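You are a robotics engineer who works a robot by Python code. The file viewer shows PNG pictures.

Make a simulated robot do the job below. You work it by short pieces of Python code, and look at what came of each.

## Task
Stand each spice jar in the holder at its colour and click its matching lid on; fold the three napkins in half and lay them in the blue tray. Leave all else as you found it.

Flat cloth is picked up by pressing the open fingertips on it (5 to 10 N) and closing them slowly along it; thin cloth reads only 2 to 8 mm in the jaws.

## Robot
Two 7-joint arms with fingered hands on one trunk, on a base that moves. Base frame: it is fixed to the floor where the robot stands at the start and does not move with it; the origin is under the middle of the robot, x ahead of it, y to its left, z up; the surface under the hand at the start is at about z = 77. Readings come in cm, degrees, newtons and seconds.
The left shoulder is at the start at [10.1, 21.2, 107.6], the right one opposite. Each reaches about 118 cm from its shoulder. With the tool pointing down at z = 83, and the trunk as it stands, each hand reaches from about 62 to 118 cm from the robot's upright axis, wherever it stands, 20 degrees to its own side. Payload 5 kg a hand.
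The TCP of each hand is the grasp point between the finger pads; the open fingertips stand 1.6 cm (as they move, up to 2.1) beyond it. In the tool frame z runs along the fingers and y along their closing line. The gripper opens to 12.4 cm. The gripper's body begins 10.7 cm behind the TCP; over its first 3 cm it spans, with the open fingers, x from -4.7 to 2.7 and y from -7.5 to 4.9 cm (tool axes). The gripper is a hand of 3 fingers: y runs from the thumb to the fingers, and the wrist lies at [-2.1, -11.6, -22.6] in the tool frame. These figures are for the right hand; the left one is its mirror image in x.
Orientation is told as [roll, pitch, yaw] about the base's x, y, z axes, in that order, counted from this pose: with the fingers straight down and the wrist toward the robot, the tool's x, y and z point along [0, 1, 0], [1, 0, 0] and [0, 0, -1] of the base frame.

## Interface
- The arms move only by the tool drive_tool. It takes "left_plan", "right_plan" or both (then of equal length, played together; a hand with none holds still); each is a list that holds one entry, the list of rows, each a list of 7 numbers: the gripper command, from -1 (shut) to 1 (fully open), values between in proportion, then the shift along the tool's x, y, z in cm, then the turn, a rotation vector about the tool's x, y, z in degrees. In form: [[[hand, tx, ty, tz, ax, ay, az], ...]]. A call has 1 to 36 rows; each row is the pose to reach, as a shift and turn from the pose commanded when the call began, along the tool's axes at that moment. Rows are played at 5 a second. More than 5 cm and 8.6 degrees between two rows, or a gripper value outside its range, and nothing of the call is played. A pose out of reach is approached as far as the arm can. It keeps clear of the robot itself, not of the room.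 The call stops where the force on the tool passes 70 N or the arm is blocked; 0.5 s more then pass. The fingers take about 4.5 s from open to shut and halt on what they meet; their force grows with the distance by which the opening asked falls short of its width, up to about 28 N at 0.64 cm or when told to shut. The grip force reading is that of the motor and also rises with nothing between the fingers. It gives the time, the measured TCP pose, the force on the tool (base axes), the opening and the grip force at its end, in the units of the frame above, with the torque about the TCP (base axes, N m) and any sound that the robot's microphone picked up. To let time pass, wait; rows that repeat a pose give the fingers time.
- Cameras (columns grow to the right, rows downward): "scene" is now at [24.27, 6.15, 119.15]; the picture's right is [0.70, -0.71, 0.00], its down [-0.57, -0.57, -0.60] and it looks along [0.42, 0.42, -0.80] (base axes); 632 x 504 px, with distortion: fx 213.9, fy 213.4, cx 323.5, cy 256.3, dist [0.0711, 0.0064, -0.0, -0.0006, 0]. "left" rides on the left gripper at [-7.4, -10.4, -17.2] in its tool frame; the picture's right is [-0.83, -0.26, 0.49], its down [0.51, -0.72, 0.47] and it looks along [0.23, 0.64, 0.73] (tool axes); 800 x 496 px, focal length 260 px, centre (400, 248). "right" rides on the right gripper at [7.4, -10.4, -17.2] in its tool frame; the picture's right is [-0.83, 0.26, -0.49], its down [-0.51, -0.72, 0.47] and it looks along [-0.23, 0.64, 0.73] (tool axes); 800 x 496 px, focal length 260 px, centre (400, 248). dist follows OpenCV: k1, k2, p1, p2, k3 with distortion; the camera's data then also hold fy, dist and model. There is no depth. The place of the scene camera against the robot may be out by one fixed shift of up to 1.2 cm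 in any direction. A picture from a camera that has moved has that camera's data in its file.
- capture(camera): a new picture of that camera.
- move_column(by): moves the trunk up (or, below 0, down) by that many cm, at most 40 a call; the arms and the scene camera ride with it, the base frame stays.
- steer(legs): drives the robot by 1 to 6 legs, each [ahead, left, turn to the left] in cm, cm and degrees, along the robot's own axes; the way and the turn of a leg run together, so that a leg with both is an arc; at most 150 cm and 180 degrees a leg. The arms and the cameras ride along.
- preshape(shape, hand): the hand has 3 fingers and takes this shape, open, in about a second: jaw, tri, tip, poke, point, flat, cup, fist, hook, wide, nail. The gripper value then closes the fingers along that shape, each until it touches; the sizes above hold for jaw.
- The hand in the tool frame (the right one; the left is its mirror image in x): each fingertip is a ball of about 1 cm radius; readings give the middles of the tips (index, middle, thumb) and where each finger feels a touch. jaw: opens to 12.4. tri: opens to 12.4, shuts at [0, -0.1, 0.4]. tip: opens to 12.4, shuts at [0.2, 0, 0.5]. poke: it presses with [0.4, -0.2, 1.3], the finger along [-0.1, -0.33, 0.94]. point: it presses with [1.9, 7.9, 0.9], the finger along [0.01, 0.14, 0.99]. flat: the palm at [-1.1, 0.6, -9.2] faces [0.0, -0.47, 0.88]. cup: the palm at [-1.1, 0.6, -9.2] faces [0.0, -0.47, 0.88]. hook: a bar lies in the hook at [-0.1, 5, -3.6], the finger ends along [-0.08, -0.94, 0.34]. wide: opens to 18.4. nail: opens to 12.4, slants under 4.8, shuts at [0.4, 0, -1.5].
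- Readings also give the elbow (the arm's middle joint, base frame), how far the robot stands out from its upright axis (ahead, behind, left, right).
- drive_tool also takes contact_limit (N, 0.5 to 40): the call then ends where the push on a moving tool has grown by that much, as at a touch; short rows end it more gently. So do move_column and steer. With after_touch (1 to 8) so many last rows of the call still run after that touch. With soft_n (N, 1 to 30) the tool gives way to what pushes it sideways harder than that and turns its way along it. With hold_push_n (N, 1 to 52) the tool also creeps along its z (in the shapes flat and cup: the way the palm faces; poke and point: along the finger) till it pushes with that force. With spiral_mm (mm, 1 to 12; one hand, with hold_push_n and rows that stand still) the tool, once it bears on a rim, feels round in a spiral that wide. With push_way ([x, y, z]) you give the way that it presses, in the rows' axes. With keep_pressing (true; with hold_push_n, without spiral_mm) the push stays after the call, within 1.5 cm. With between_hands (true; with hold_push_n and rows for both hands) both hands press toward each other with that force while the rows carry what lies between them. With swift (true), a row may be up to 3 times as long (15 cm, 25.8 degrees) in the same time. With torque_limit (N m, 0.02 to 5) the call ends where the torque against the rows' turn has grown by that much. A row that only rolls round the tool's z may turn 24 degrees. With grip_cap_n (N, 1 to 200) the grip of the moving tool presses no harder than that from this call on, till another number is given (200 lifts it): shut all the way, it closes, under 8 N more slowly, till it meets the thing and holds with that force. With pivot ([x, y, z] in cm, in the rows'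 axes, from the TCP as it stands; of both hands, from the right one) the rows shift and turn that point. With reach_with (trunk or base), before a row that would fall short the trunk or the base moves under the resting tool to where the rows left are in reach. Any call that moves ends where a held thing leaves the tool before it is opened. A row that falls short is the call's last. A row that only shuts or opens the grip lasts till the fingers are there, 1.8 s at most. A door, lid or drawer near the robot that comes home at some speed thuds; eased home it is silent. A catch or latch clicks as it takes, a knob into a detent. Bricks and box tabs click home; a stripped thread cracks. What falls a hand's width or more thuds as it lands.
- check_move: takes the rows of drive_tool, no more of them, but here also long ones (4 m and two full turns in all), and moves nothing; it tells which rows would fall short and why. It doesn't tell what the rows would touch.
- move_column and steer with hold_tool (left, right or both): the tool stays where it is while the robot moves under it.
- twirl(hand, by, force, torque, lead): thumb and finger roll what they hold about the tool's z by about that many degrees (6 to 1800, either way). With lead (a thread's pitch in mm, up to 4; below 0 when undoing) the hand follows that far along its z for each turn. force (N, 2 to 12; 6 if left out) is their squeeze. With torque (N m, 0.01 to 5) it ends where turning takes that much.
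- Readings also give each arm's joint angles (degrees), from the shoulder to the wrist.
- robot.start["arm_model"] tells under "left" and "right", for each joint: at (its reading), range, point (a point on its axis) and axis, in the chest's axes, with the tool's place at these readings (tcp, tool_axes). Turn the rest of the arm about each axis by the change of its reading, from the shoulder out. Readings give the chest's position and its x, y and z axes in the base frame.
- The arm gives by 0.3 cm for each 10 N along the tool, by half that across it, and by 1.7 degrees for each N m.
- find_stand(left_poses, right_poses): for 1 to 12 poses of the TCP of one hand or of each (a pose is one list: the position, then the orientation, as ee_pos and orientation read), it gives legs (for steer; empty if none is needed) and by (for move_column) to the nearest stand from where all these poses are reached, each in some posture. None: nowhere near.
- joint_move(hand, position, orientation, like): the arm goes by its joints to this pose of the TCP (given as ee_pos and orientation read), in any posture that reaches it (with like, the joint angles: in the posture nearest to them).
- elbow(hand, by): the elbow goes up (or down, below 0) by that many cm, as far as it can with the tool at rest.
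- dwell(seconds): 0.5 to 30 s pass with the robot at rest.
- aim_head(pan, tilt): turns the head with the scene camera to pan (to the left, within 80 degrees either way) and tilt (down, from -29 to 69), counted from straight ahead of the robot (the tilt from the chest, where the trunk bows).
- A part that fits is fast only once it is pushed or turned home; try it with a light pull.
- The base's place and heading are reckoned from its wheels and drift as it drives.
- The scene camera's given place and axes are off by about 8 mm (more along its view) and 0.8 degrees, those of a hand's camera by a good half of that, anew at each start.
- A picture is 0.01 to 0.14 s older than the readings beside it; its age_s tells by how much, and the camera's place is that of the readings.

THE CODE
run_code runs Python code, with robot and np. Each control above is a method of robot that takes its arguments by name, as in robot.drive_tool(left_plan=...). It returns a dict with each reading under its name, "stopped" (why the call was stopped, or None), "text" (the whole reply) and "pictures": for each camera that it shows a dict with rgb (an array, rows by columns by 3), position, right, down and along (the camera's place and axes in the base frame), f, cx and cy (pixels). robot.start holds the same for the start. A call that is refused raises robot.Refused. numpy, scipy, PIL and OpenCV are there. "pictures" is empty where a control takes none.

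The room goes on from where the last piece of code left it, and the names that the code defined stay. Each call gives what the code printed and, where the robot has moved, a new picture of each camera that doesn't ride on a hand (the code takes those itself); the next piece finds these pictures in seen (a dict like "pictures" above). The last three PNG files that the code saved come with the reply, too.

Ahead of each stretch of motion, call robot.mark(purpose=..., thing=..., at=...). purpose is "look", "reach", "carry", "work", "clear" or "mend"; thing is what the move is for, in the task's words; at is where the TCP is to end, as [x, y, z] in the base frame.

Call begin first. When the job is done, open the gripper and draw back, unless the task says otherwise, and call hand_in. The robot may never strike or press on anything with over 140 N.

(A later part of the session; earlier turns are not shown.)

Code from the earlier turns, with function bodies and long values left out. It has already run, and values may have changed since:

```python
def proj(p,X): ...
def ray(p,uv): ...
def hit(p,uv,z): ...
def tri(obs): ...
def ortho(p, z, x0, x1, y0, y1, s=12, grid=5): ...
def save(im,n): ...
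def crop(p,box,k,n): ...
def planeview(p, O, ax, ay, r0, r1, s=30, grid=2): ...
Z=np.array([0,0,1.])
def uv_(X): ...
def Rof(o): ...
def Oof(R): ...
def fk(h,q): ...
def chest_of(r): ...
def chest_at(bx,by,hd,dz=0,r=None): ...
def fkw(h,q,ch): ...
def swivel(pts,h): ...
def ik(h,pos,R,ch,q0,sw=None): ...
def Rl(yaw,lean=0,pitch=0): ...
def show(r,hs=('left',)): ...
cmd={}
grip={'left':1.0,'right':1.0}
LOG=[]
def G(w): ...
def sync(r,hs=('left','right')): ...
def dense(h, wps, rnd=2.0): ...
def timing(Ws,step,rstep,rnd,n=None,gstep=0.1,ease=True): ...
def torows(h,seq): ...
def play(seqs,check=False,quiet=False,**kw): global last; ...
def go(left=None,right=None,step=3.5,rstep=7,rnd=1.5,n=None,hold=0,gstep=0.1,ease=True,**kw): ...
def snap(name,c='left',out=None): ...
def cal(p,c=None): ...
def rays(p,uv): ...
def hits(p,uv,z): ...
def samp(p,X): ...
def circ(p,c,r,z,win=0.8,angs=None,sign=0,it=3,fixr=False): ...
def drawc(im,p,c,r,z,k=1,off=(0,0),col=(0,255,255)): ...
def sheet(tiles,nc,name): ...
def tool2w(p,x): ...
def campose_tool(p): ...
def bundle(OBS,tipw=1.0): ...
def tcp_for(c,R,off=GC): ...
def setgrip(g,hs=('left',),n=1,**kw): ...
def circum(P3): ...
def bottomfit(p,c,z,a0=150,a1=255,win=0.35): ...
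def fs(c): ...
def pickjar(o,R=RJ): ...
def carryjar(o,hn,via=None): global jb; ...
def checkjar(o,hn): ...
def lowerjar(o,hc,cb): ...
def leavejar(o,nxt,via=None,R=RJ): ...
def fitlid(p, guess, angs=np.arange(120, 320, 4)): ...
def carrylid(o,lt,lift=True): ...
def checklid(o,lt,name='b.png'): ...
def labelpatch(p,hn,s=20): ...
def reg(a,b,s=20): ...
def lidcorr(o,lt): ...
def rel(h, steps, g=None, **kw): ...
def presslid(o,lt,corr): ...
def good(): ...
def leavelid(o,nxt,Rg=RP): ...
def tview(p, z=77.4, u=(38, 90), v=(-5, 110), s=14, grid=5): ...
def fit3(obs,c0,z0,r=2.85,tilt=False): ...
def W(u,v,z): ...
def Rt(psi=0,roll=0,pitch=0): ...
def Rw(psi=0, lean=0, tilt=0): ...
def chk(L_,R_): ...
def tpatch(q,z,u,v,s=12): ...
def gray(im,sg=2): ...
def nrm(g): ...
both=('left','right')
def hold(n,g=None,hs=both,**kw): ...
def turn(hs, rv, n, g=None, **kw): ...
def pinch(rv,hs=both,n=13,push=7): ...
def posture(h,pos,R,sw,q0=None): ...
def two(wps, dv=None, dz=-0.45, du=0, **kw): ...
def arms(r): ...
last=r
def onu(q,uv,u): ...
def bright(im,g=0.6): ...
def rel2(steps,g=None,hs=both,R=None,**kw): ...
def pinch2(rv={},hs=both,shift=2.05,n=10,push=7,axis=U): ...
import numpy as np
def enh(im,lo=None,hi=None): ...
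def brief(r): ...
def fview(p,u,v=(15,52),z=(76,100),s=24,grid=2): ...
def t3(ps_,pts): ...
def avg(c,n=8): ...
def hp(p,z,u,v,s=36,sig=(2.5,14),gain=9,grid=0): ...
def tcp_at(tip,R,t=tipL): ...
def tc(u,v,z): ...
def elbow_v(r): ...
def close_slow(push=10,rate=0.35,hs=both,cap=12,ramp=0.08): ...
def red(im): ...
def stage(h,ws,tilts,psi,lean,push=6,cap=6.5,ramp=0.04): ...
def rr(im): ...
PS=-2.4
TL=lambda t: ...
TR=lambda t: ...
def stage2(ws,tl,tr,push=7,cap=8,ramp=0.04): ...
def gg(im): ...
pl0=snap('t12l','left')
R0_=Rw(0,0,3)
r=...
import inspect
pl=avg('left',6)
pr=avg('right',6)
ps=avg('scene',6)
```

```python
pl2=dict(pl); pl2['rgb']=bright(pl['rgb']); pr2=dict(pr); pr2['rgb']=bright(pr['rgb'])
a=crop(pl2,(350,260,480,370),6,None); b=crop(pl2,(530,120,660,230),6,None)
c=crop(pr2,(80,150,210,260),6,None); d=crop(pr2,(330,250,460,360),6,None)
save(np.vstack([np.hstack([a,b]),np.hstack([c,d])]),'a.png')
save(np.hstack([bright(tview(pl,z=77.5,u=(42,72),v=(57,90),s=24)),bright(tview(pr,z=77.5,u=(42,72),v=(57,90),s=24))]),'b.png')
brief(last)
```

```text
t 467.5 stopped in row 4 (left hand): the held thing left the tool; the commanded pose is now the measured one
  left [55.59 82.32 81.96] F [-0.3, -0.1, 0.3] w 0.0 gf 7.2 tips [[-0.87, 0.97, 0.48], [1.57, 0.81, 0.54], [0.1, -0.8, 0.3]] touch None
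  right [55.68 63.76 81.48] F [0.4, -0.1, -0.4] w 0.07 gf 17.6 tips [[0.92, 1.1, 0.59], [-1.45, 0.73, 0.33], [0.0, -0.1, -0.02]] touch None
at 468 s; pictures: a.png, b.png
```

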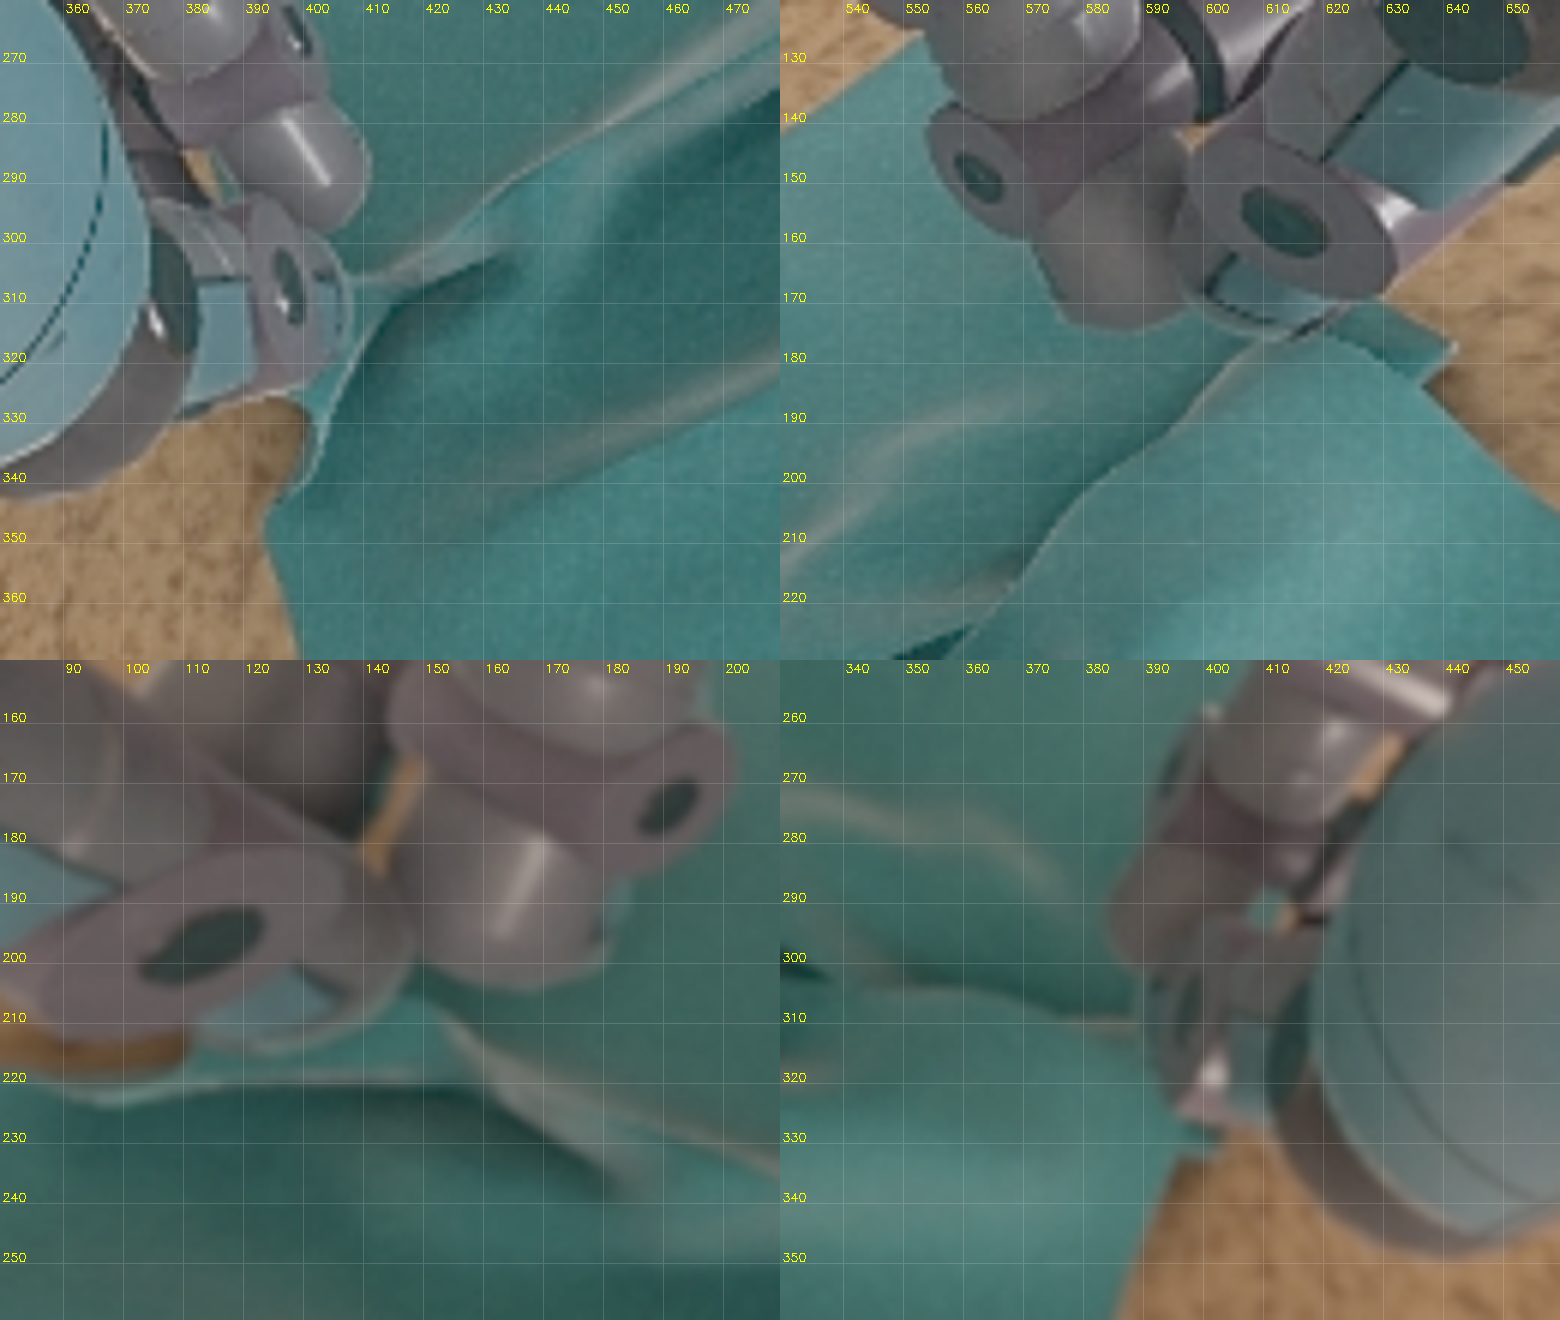

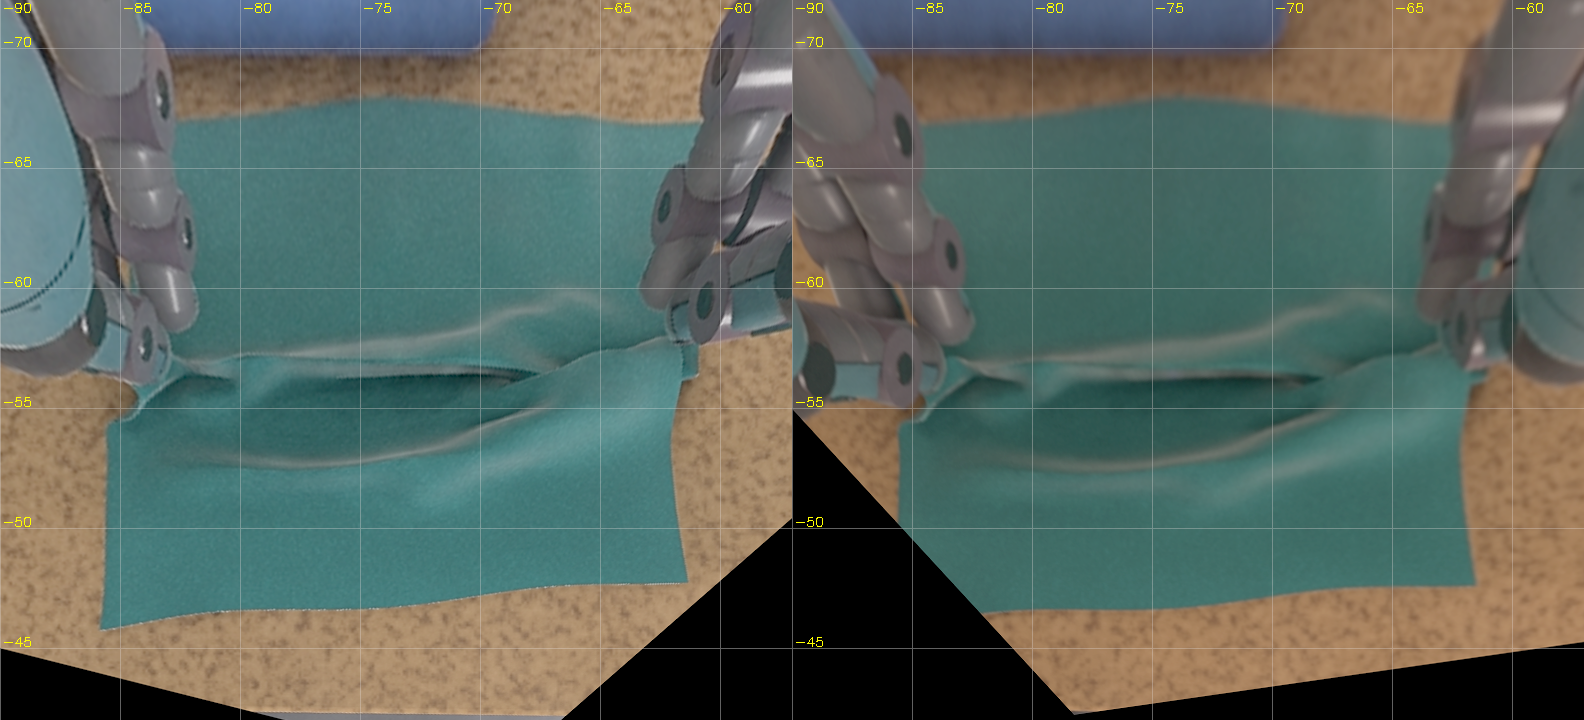

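```python
for i,r in enumerate(LOG):
    if r['clock']<300: continue
    s='%d t%.0f %s'%(i,r['clock'],'STOP' if r['stopped'] else '    ')
    for h in both:
        t=np.array(r[h+'_fingertips'])
        s+=' | %s %s Fz%.0f w%.2f gf%.0f y[%.1f %.1f %.1f] z[%.1f %.1f %.1f]'%(h[0],uv_(r[h+'_ee_pos']).round(1),r[h+'_contact_force'][2],r[h+'_width'],r[h+'_grasp_force'],*t[:,1],*t[:,2])
    print(s)
```

```text
5 0.3]
141 t349      | l [55.  41.2 78.8] Fz8 w1.04 gf10 y[1.2 1.2 -0.7] z[0.4 0.2 0.1] | r [55.4 22.4 78.6] Fz10 w0.86 gf10 y[1.3 1.2 -0.6] z[0.4 0.3 0.1]
142 t350      | l [55.  41.2 78.9] Fz9 w0.72 gf18 y[1.2 0.8 -0.7] z[0.4 0.2 0.1] | r [55.4 22.4 78.6] Fz10 w0.47 gf18 y[1.2 0.9 -0.1] z[0.5 0.3 0.0]
143 t353      | l [56.1 41.3 93.6] Fz0 w0.61 gf18 y[1.2 0.8 -0.7] z[0.4 0.2 0.1] | r [56.  22.6 93. ] Fz-1 w0.40 gf18 y[1.0 0.8 -0.1] z[0.4 0.3 0.0]
144 t358      | l [63.5 90.  92.2] Fz1 w0.61 gf18 y[1.0 0.8 -0.7] z[0.4 0.2 0.1] | r [63.4 71.2 91.2] Fz-1 w0.40 gf18 y[1.0 0.8 -0.1] z[0.4 0.3 0.0]
145 t362      | l [80.3 94.  81.7] Fz0 w0.61 gf18 y[1.0 0.8 -0.7] z[0.4 0.2 0.1] | r [80.1 75.3 82. ] Fz-1 w0.40 gf18 y[1.0 0.8 -0.1] z[0.4 0.3 0.0]
146 t363      | l [80.4 94.  81.6] Fz1 w0.68 gf0 y[1.3 1.3 -1.3] z[0.5 0.6 0.4] | r [80.4 75.  81.8] Fz-1 w0.76 gf0 y[1.3 1.4 -1.6] z[0.5 0.5 0.4]
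147 t365      | l [77. 92. 89.] Fz0 w3.38 gf0 y[2.7 2.7 -2.8] z[0.5 0.6 0.4] | r [77.3 73.2 88.5] Fz-1 w3.38 gf0 y[2.7 2.7 -2.8] z[0.5 0.5 0.4]
148 t368      | l [55.7 70.  81.4] Fz1 w4.61 gf0 y[3.3 3.5 -3.4] z[0.5 0.6 0.4] | r [54.5 51.4 81.1] Fz-1 w4.72 gf0 y[3.5 3.3 -3.4] z[0.5 0.5 0.3]
149 t370      | l [56.1 69.6 79.2] Fz0 w4.61 gf0 y[3.3 3.5 -3.4] z[0.5 0.6 0.4] | r [54.7 50.7 79. ] Fz-0 w4.72 gf0 y[3.5 3.4 -3.4] z[0.5 0.6 0.3]
150 t370      | l [56.1 69.6 79. ] Fz10 w4.75 gf0 y[3.4 3.5 -3.4] z[0.5 0.6 0.3] | r [54.7 50.8 78.6] Fz9 w4.82 gf0 y[3.3 3.3 -3.4] z[0.5 0.5 0.3]
151 t372 STOP | l [56.2 69.6 78.8] Fz0 w2.84 gf10 y[1.8 2.2 -1.6] z[0.3 0.3 0.1] | r [54.9 50.7 78.6] Fz1 w3.06 gf10 y[2.1 2.4 -1.8] z[0.2 0.4 0.1]
152 t377      | l [56.3 69.6 78.8] Fz7 w0.61 gf9 y[0.8 0.9 -0.6] z[0.3 0.3 0.1] | r [55.  50.8 78.4] Fz10 w1.22 gf10 y[0.9 1.4 -0.8] z[0.3 0.3 0.1]
153 t381      | l [56.1 69.6 79. ] Fz3 w4.82 gf0 y[3.3 3.4 -3.6] z[0.5 0.5 0.3] | r [55.  50.7 78.5] Fz10 w0.65 gf10 y[0.9 1.0 -0.7] z[0.4 0.3 0.1]
154 t382      | l [56.1 69.6 79. ] Fz10 w4.86 gf0 y[3.3 3.4 -3.6] z[0.5 0.5 0.3] | r [55.  50.7 78.5] Fz10 w0.65 gf11 y[0.9 1.0 -0.7] z[0.4 0.3 0.1]
155 t386      | l [56.4 69.6 78.9] Fz11 w0.83 gf12 y[1.3 1.0 -0.4] z[0.4 0.3 0.0] | r [55.  50.7 78.5] Fz9 w0.65 gf10 y[0.9 1.0 -0.7] z[0.4 0.3 0.1]
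156 t391      | l [56.  69.4 79. ] Fz4 w5.72 gf0 y[3.9 3.9 -3.9] z[0.5 0.5 0.4] | r [55.  50.7 78.5] Fz10 w0.65 gf9 y[0.9 1.0 -0.7] z[0.4 0.3 0.1]
157 t392      | l [56.  69.5 79. ] Fz6 w5.76 gf0 y[3.9 3.9 -4.0] z[0.5 0.5 0.3] | r [55.  50.7 78.5] Fz10 w0.65 gf10 y[0.9 1.0 -0.7] z[0.4 0.3 0.1]
158 t394      | l [55.9 69.5 78.9] Fz7 w4.32 gf7 y[2.8 3.0 -3.2] z[0.3 0.4 0.3] | r [55.  50.7 78.5] Fz9 w0.65 gf10 y[0.9 1.0 -0.7] z[0.4 0.3 0.1]
159 t397      | l [56.3 69.5 78.8] Fz3 w1.04 gf10 y[1.1 1.3 -0.8] z[0.4 0.4 0.1] | r [55.  50.8 78.5] Fz10 w0.65 gf10 y[0.8 1.0 -0.7] z[0.3 0.3 0.1]
160 t398      | l [56.3 69.4 78.9] Fz4 w0.65 gf18 y[1.1 1.0 -0.8] z[0.4 0.2 0.2] | r [55.  50.8 78.5] Fz10 w0.40 gf18 y[0.8 0.8 -0.6] z[0.3 0.3 0.1]
161 t401      | l [57.  69.8 92.7] Fz0 w0.65 gf18 y[1.1 1.0 -0.8] z[0.4 0.2 0.2] | r [57.1 50.8 92.2] Fz-0 w0.40 gf18 y[0.8 0.7 -0.4] z[0.4 0.4 -0.0]
162 t404      | l [62.6 88.1 92. ] Fz0 w0.65 gf18 y[1.1 1.0 -0.8] z[0.4 0.2 0.1] | r [62.5 69.  91.3] Fz-0 w0.40 gf18 y[0.8 0.7 -0.4] z[0.4 0.4 -0.0]
163 t409      | l [80.1 94.2 82.5] Fz0 w0.65 gf19 y[1.1 1.0 -0.8] z[0.4 0.2 0.1] | r [80.  75.  81.4] Fz-1 w0.40 gf18 y[0.8 0.7 -0.4] z[0.4 0.4 -0.0]
164 t410      | l [80.2 94.2 82.4] Fz0 w0.50 gf3 y[1.0 1.1 -0.9] z[0.5 0.4 0.2] | r [80.2 74.9 81.4] Fz-1 w0.43 gf0 y[1.1 1.1 -1.2] z[0.5 0.4 0.2]
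165 t412      | l [80.2 94.1 82.4] Fz0 w0.00 gf14 y[0.4 0.3 -1.2] z[0.4 0.5 0.5] | r [80.6 75.  80.9] Fz-1 w0.00 gf14 y[0.5 0.5 -0.7] z[0.5 0.2 0.2]
166 t414      | l [81.4 94.1 81.8] Fz0 w0.00 gf14 y[0.4 0.3 -1.2] z[0.4 0.5 0.5] | r [82.6 75.  80. ] Fz-1 w0.00 gf14 y[0.5 0.5 -0.7] z[0.5 0.2 0.2]
167 t416      | l [81.4 94.1 81.8] Fz0 w0.00 gf14 y[0.4 0.3 -1.2] z[0.4 0.5 0.5] | r [77.9 75.9 80. ] Fz-1 w0.00 gf3 y[0.6 0.7 -0.7] z[0.5 0.4 0.3]
168 t418 STOP | l [81.4 94.1 81.8] Fz0 w0.00 gf14 y[0.4 0.3 -1.2] z[0.4 0.5 0.5] | r [77.9 75.8 79.7] Fz-0 w0.00 gf15 y[0.5 0.6 -0.7] z[0.5 0.4 0.4]
169 t419      | l [81.4 94.1 81.8] Fz0 w0.00 gf14 y[0.4 0.3 -1.2] z[0.4 0.5 0.5] | r [79.2 75.8 79.8] Fz-1 w0.00 gf14 y[0.5 0.5 -0.7] z[0.5 0.4 0.4]
170 t422      | l [81.4 94.1 81.8] Fz0 w0.00 gf13 y[0.4 0.3 -1.2] z[0.4 0.5 0.5] | r [80.4 75.9 79.6] Fz1 w0.00 gf14 y[0.2 0.4 -0.7] z[0.5 0.4 0.3]
171 t425      | l [81.4 94.1 81.8] Fz0 w0.00 gf14 y[0.4 0.3 -1.2] z[0.4 0.5 0.5] | r [78.6 75.9 79.6] Fz2 w0.00 gf14 y[0.3 0.4 -0.6] z[0.5 0.4 0.3]
172 t428      | l [76.  91.6 89.5] Fz0 w3.60 gf0 y[2.7 2.7 -2.8] z[0.5 0.4 0.3] | r [76.  72.8 89. ] Fz-0 w3.31 gf0 y[2.6 2.6 -2.8] z[0.5 0.5 0.4]
173 t432      | l [56.1 79.  80.7] Fz0 w9.54 gf0 y[5.8 5.8 -5.9] z[0.5 0.4 0.2] | r [56.2 58.  83.2] Fz-1 w5.04 gf0 y[3.6 3.5 -3.7] z[0.5 0.5 0.3]
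174 t434      | l [56.1 78.4 79.3] Fz0 w9.86 gf0 y[6.0 5.9 -6.1] z[0.4 0.5 0.3] | r [55.6 42.5 82.8] Fz-1 w5.04 gf0 y[3.6 3.5 -3.7] z[0.5 0.5 0.3]
175 t434      | l [56.2 78.4 78.9] Fz4 w9.86 gf0 y[6.0 5.9 -6.1] z[0.4 0.5 0.3] | r [55.6 42.5 82.8] Fz-0 w5.04 gf0 y[3.6 3.5 -3.7] z[0.5 0.5 0.3]
176 t437      | l [56.2 62.7 78.9] Fz6 w8.82 gf1 y[5.2 5.2 -5.6] z[0.6 0.5 0.4] | r [55.6 42.6 82.8] Fz-0 w5.04 gf0 y[3.6 3.5 -3.7] z[0.5 0.5 0.3]
177 t439      | l [56.2 62.5 78.8] Fz4 w10.84 gf0 y[6.4 6.4 -6.8] z[0.5 0.5 0.3] | r [55.6 42.6 82.8] Fz-1 w5.04 gf0 y[3.6 3.5 -3.7] z[0.5 0.5 0.3]
178 t442      | l [55.  82.3 81.1] Fz0 w5.22 gf0 y[3.5 3.5 -3.8] z[0.4 0.5 0.4] | r [54.7 63.5 81.1] Fz-1 w5.04 gf0 y[3.6 3.5 -3.7] z[0.5 0.5 0.3]
179 t444      | l [55.4 82.3 79.1] Fz0 w5.15 gf0 y[3.5 3.6 -3.8] z[0.6 0.4 0.4] | r [54.6 63.4 79. ] Fz-1 w5.04 gf0 y[3.6 3.5 -3.7] z[0.5 0.5 0.3]
180 t445      | l [55.3 82.3 79. ] Fz6 w5.15 gf0 y[3.5 3.6 -3.8] z[0.6 0.4 0.4] | r [54.6 63.4 78.6] Fz7 w5.11 gf0 y[3.6 3.5 -3.7] z[0.5 0.5 0.3]
181 t446 STOP | l [55.3 82.2 78.9] Fz2 w3.82 gf8 y[2.6 2.9 -2.3] z[0.4 0.4 0.2] | r [54.7 63.5 78.5] Fz1 w3.85 gf8 y[2.6 2.7 -2.3] z[0.4 0.4 0.2]
182 t448      | l [55.3 82.2 78.9] Fz12 w2.88 gf1 y[2.2 2.5 -2.2] z[0.6 0.4 0.3] | r [54.8 63.5 78.6] Fz8 w2.81 gf1 y[2.3 2.3 -2.0] z[0.6 0.4 0.2]
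183 t450 STOP | l [55.4 82.4 78.8] Fz1 w1.40 gf11 y[1.1 1.5 -0.7] z[0.3 0.4 0.1] | r [55.  63.6 78.5] Fz-0 w1.58 gf11 y[1.1 1.6 -0.9] z[0.3 0.3 -0.0]
184 t452      | l [55.5 82.3 78.8] Fz5 w0.50 gf14 y[0.8 0.8 -0.6] z[0.4 0.2 0.0] | r [55.  63.5 78.6] Fz2 w1.01 gf1 y[1.2 1.6 -1.2] z[0.4 0.4 0.3]
185 t454      | l [55.5 82.3 78.8] Fz5 w0.47 gf13 y[0.8 0.8 -0.6] z[0.4 0.2 0.0] | r [54.1 63.6 78.9] Fz-1 w4.21 gf0 y[3.2 3.2 -3.3] z[0.5 0.5 0.4]
186 t455      | l [55.5 82.3 78.8] Fz4 w0.50 gf14 y[0.8 0.8 -0.6] z[0.4 0.2 0.0] | r [54.1 63.7 78.6] Fz10 w4.46 gf0 y[3.2 3.2 -3.4] z[0.5 0.5 0.3]
187 t457      | l [55.5 82.3 78.8] Fz4 w0.50 gf14 y[0.8 0.8 -0.5] z[0.4 0.2 0.1] | r [53.8 63.7 78.6] Fz11 w2.41 gf10 y[1.4 1.9 -2.0] z[0.3 0.3 0.2]
188 t459      | l [55.5 82.3 78.8] Fz4 w0.50 gf14 y[0.9 0.8 -0.4] z[0.3 0.2 -0.0] | r [54.2 63.7 78.4] Fz7 w1.30 gf13 y[0.8 1.3 -0.7] z[0.2 0.4 0.0]
189 t461      | l [55.5 82.3 78.8] Fz5 w0.50 gf14 y[0.9 0.8 -0.3] z[0.3 0.2 0.1] | r [55.6 63.7 78.6] Fz3 w4.07 gf0 y[3.0 3.0 -3.1] z[0.6 0.5 0.3]
190 t462      | l [55.5 82.3 78.8] Fz4 w0.50 gf14 y[0.9 0.8 -0.3] z[0.3 0.2 0.1] | r [55.6 63.7 78.7] Fz10 w3.92 gf0 y[3.0 3.0 -3.0] z[0.6 0.5 0.3]
191 t464      | l [55.5 82.3 78.8] Fz4 w0.50 gf14 y[0.9 0.8 -0.3] z[0.3 0.2 0.1] | r [55.7 63.8 78.5] Fz8 w2.59 gf11 y[1.8 2.1 -1.2] z[0.3 0.3 0.0]
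192 t466      | l [55.5 82.3 78.8] Fz4 w0.50 gf14 y[0.9 0.8 -0.3] z[0.3 0.2 0.1] | r [55.8 63.7 78.5] Fz9 w1.08 gf15 y[1.4 1.2 -0.3] z[0.3 0.3 -0.0]
193 t466      | l [55.5 82.3 78.8] Fz4 w0.40 gf18 y[0.8 0.7 -0.3] z[0.3 0.2 0.0] | r [55.8 63.7 78.6] Fz10 w0.61 gf18 y[1.2 0.9 0.0] z[0.4 0.1 -0.1]
194 t468 STOP | l [55.6 82.3 82. ] Fz0 w0.00 gf7 y[1.0 0.8 -0.8] z[0.5 0.5 0.3] | r [55.7 63.8 81.5] Fz-0 w0.07 gf18 y[1.1 0.7 -0.1] z[0.6 0.3 -0.0]
at 468 s; pictures: none, as the robot has not moved
```

```python
robot.mark(purpose='mend',thing='teal napkin',at=W(55.8,82.2,78.95).tolist())
r=go(left=[(W(55.7,82.25,81.3),TL(0.7),G(4.9)),(W(55.7,82.2,79.25),TL(0.7),G(4.9))],
     right=[(W(56.2,63.7,80.9),TR(0.1),G(4.3)),(W(56.2,63.65,78.85),TR(0.1),G(4.3))],step=0.8,rnd=0.5,gstep=0.09,quiet=True)
brief(r)
r=hold(3,hold_push_n=6,quiet=True); brief(r); print(r['left_moment'],r['right_moment'])
def look4(n=4):
    global pl,pr
    pl=avg('left',n); pr=avg('right',n)
    pl2=dict(pl); pl2['rgb']=bright(pl['rgb']); pr2=dict(pr); pr2['rgb']=bright(pr['rgb'])
    a=crop(pl2,(340,240,500,370),5,None); b=crop(pl2,(510,100,670,230),5,None)
    c=crop(pr2,(70,140,230,270),5,None); d=crop(pr2,(310,240,470,370),5,None)
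    save(np.vstack([np.hstack([a,b]),np.hstack([c,d])]),'a.png')
    save(np.hstack([bright(tview(pl,z=77.5,u=(42,72),v=(57,90),s=24)),bright(tview(pr,z=77.5,u=(42,72),v=(57,90),s=24))]),'b.png')
look4()
```

```text
t 470.6 None
  left [55.7  82.18 79.3 ] F [-0.5, -0.1, 0.6] w 4.97 gf 0.1 tips [[-0.85, 3.46, 0.46], [1.62, 3.54, 0.39], [0.0, -3.46, 0.31]] touch None
  right [56.16 63.67 78.84] F [0.5, 0.0, -0.8] w 4.1 gf 0.0 tips [[0.86, 3.07, 0.47], [-1.61, 3.04, 0.46], [-0.02, -3.26, 0.42]] touch None
t 471.7 None
  left [55.62 82.13 78.91] F [-0.1, -0.2, 6.9] w 5.0 gf 0.1 tips [[-0.77, 3.47, 0.46], [1.62, 3.54, 0.39], [0.0, -3.46, 0.31]] touch [None, None, [-0.51, -3.95, 1.63]]
  right [56.16 63.73 78.65] F [0.5, 0.3, 6.7] w 4.28 gf 0.0 tips [[0.83, 3.07, 0.41], [-1.61, 3.04, 0.46], [0.06, -3.16, 0.3]] touch [[1.31, 3.28, 1.61], None, [0.38, -3.68, 1.56]]
[0.04, 0.16, 0.05] [0.1, -0.07, 0.06]
at 472 s; pictures: scene, a.png, b.png
```

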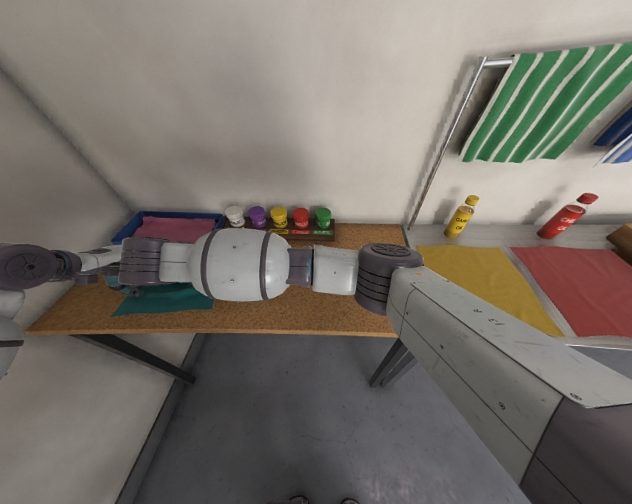

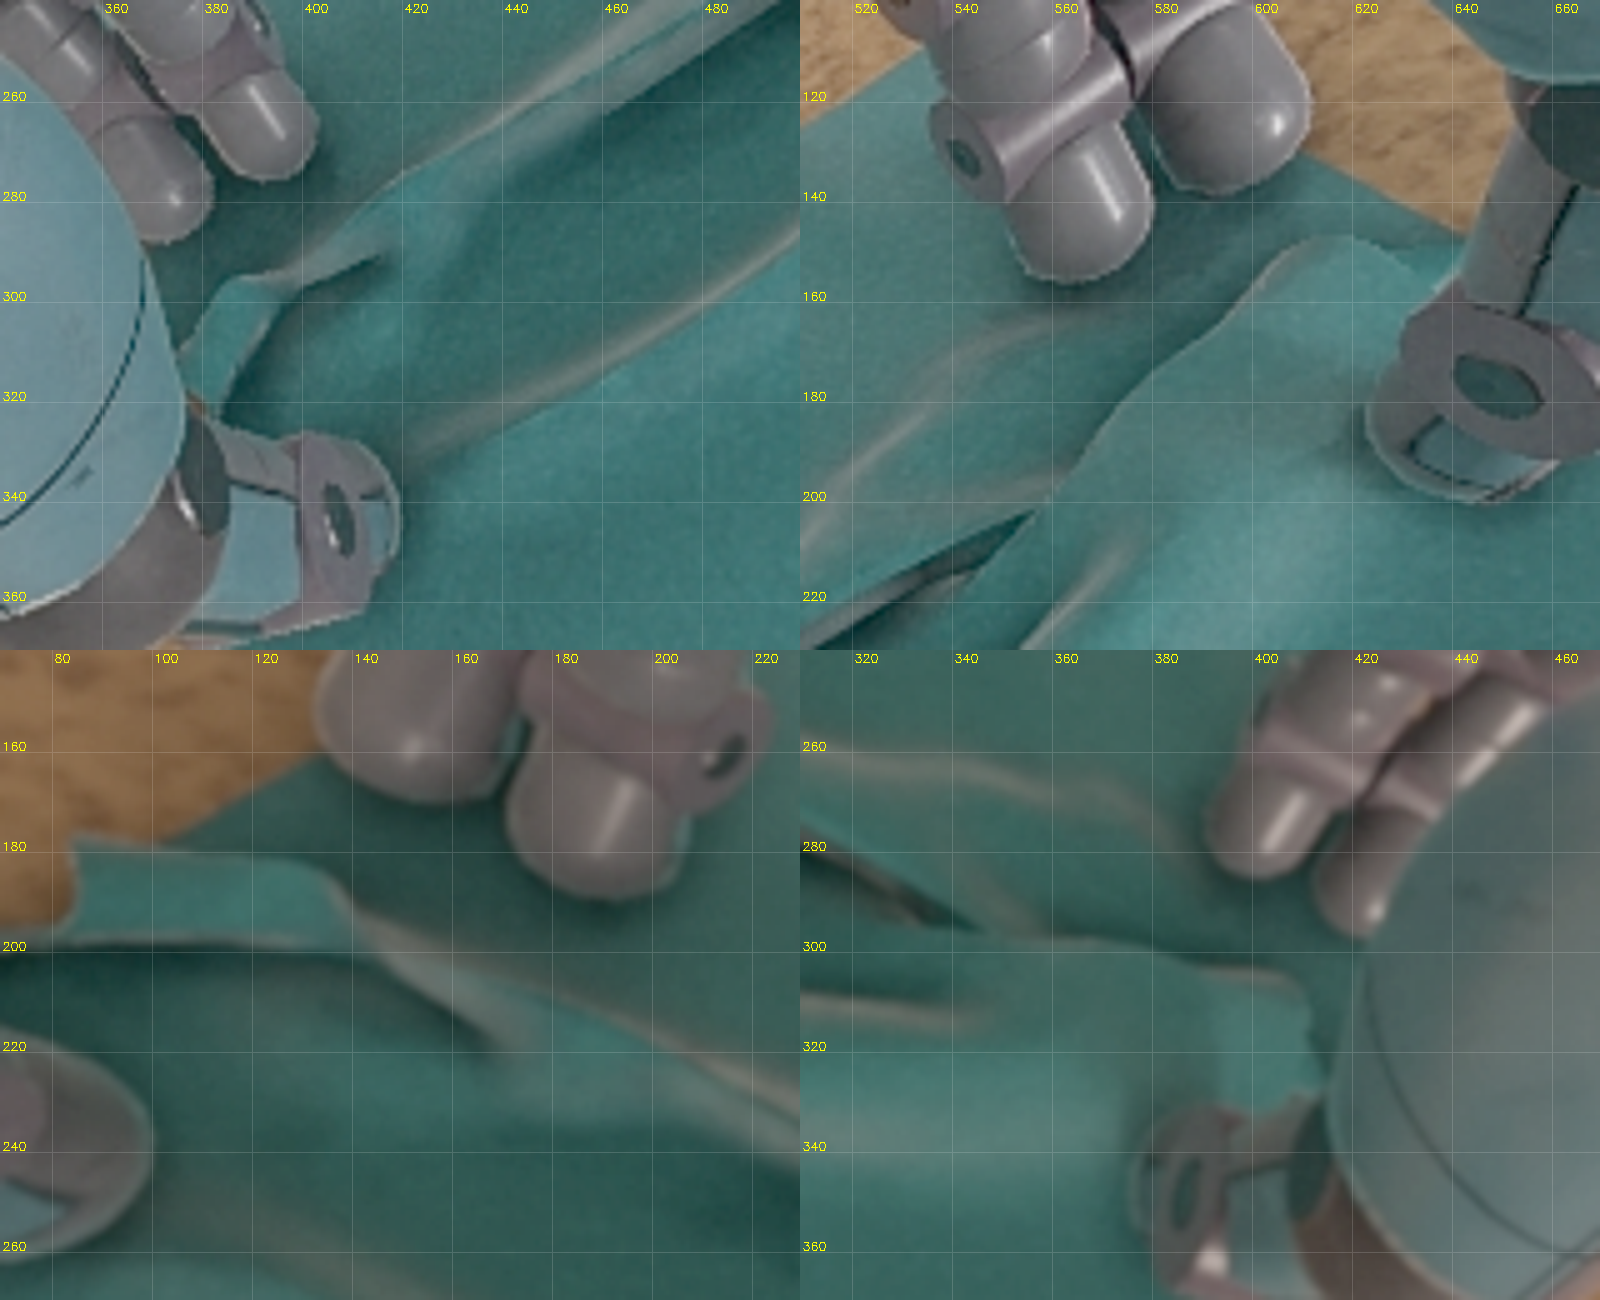

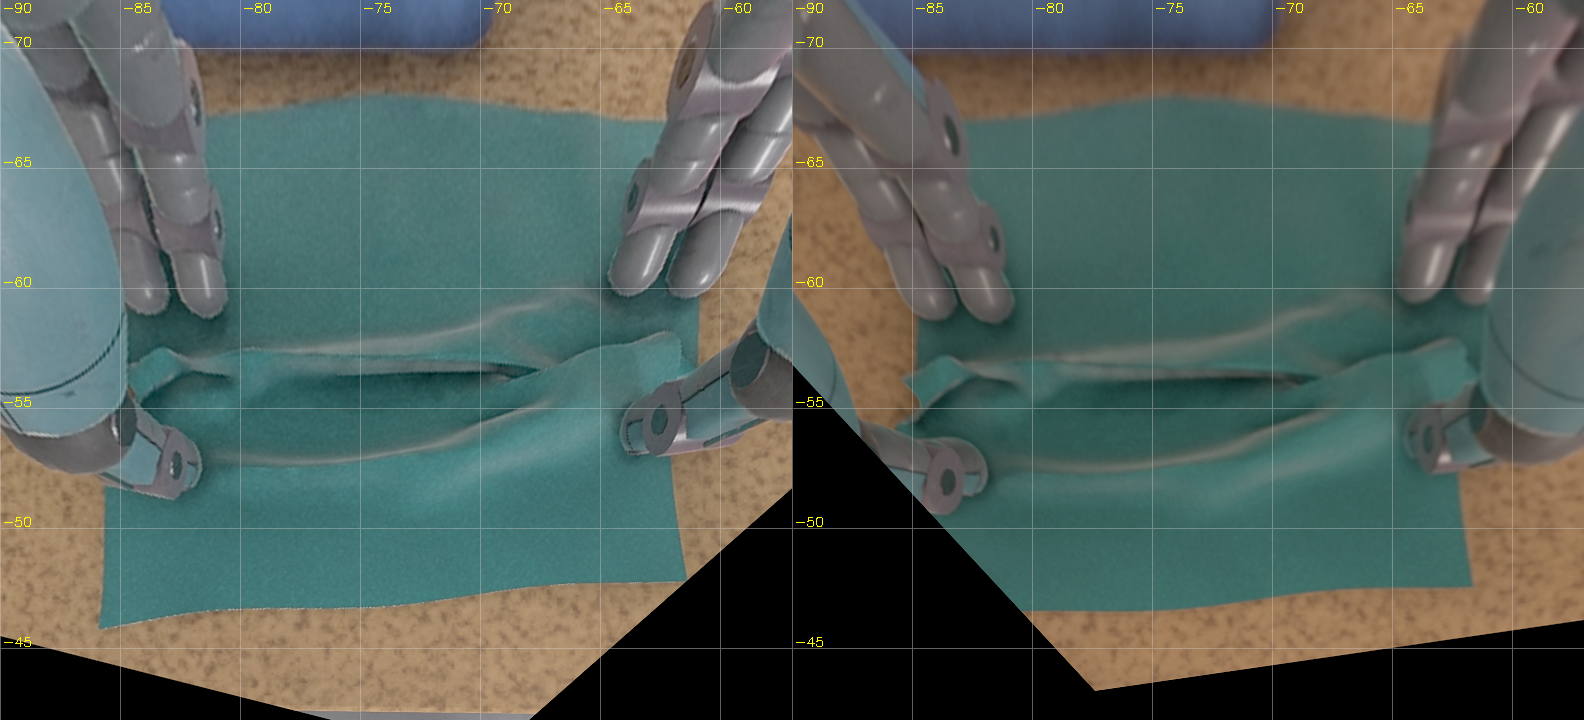

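```python
robot.mark(purpose='work',thing='teal napkin',at=W(55.7,82.2,78.9).tolist())
pL=cmd['left'][0].copy(); pR=cmd['right'][0].copy()
wl=[4.9,4.55,4.2,3.85,3.5,3.15,2.8,2.8]; wr=[4.2,3.85,3.5,3.15,2.8,2.45,2.1,2.1]
tl=[0.3]*8; tr=[0.1]*8
r=play({'left':[(pL-Z*0.03*(i+1),TL(t),G(x)) for i,(x,t) in enumerate(zip(wl,tl))],
        'right':[(pR-Z*0.03*(i+1),TR(t),G(x)) for i,(x,t) in enumerate(zip(wr,tr))]},hold_push_n=7,grip_cap_n=14,quiet=True)
brief(r); print(r['left_moment'],r['right_moment'])
look4()
```

```text
t 474.2 None
  left [55.79 82.12 78.79] F [0.6, -0.2, 5.7] w 2.23 gf 3.4 tips [[-0.82, 1.53, 0.31], [1.61, 2.51, 0.36], [-0.12, -1.2, 0.11]] touch [[-1.37, 1.51, 1.47], None, [-0.54, -1.48, 1.45]]
  right [56.34 63.62 78.62] F [4.4, -0.3, 8.6] w 1.73 gf 1.1 tips [[0.78, 1.78, 0.51], [-1.5, 1.84, 0.43], [0.08, -1.51, 0.36]] touch [[1.28, 1.93, 1.57], None, None]
[0.06, -0.08, 0.03] [0.07, -0.15, -0.03]
at 474 s; pictures: scene, a.png, b.png
```

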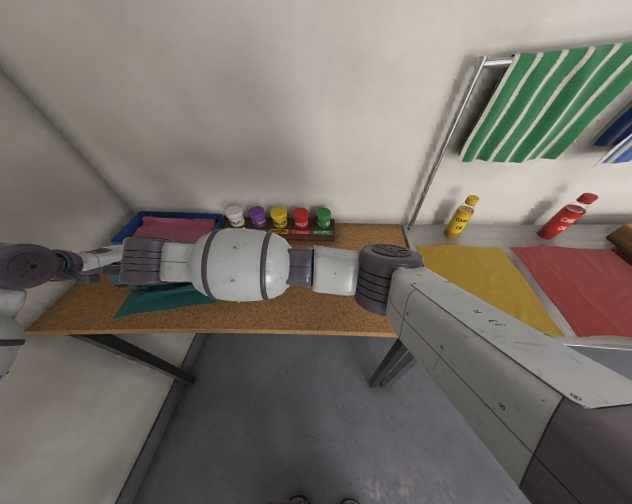

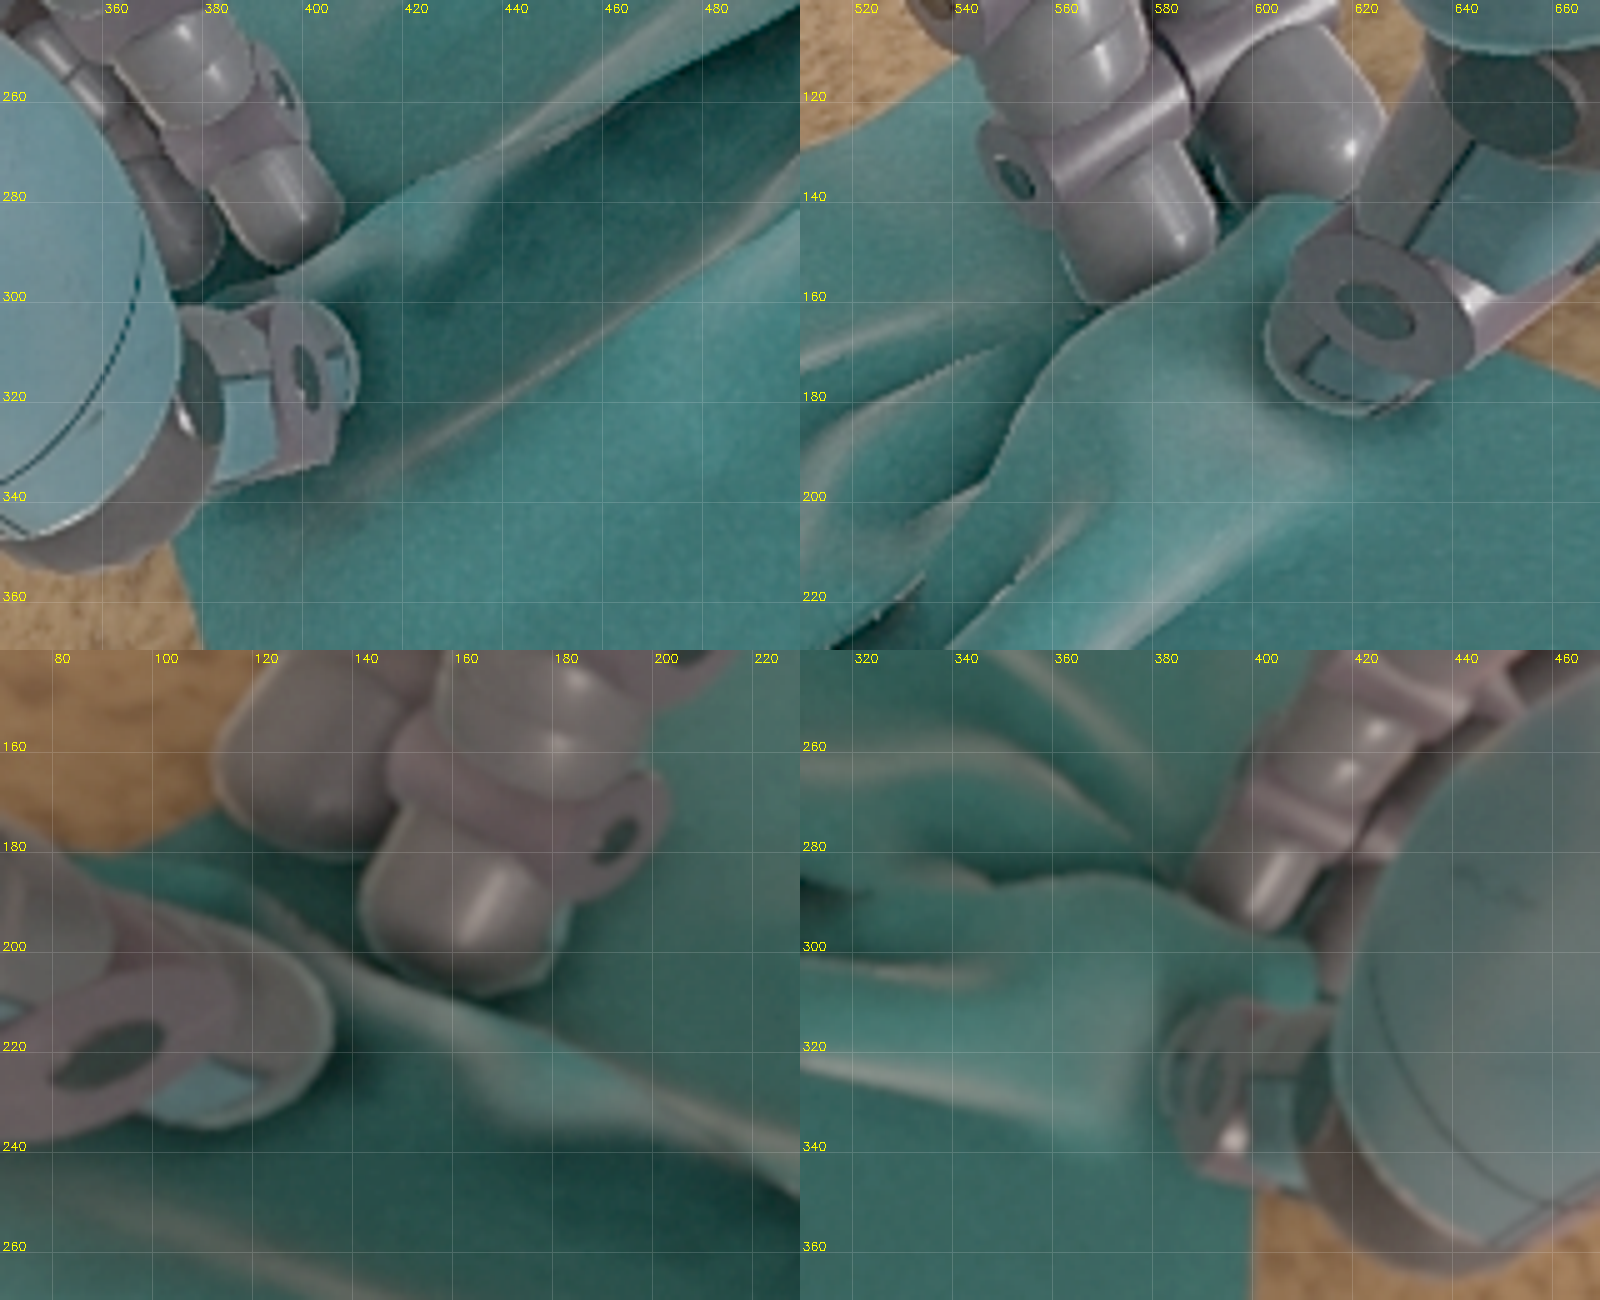

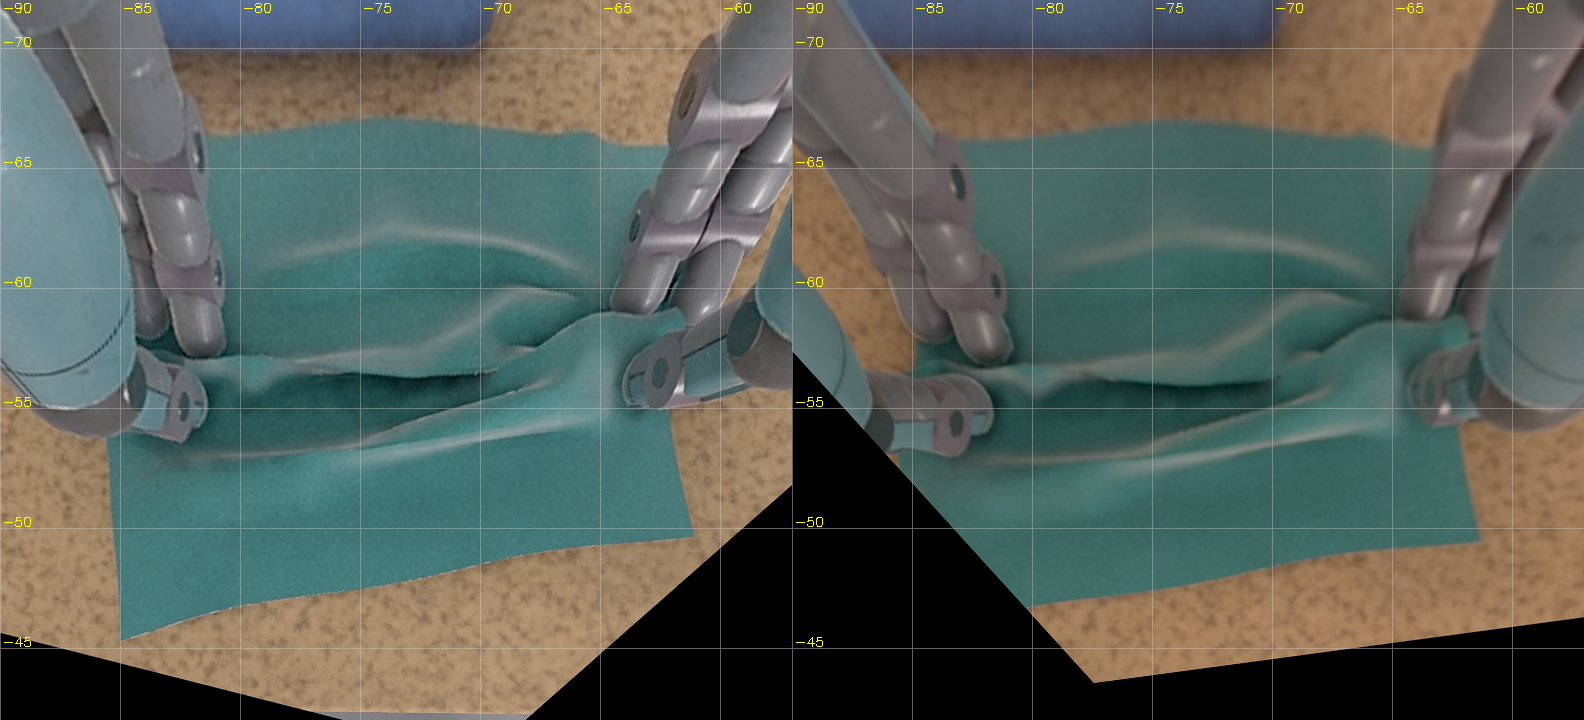

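```python
robot.mark(purpose='mend',thing='teal napkin',at=W(55.2,82.2,78.9).tolist())
r=go(left=[(W(55.75,82.15,79.5),TL(0.5),G(2.8)),(W(55.2,82.1,79.7),TL(0.9),G(5.4)),(W(55.1,82.1,79.2),TL(1.0),G(5.4))],step=0.6,rnd=0.2,gstep=0.09,quiet=True)
r=hold(3,hs=('left',),hold_push_n=8,quiet=True); brief(r); print(r['left_moment'],r['right_moment'],r['left_orientation'])
look4()
```

```text
t 478.1 None
  left [54.94 82.18 78.93] F [1.0, -0.7, 7.4] w 5.36 gf 0.0 tips [[-0.76, 3.6, 0.48], [1.58, 3.67, 0.51], [-0.04, -3.77, 0.42]] touch [[-1.38, 3.78, 1.61], None, [-0.47, -4.17, 1.6]]
  right [56.34 63.62 78.63] F [4.7, 0.2, 8.9] w 1.58 gf 0.9 tips [[0.78, 1.78, 0.51], [-1.54, 1.63, 0.55], [0.11, -1.61, 0.33]] touch [[1.3, 1.9, 1.6], None, None]
[-0.02, 0.09, 0.03] [0.01, -0.17, 0.0] [0.8, -0.4, 6.2]
at 478 s; pictures: scene, a.png, b.png
```

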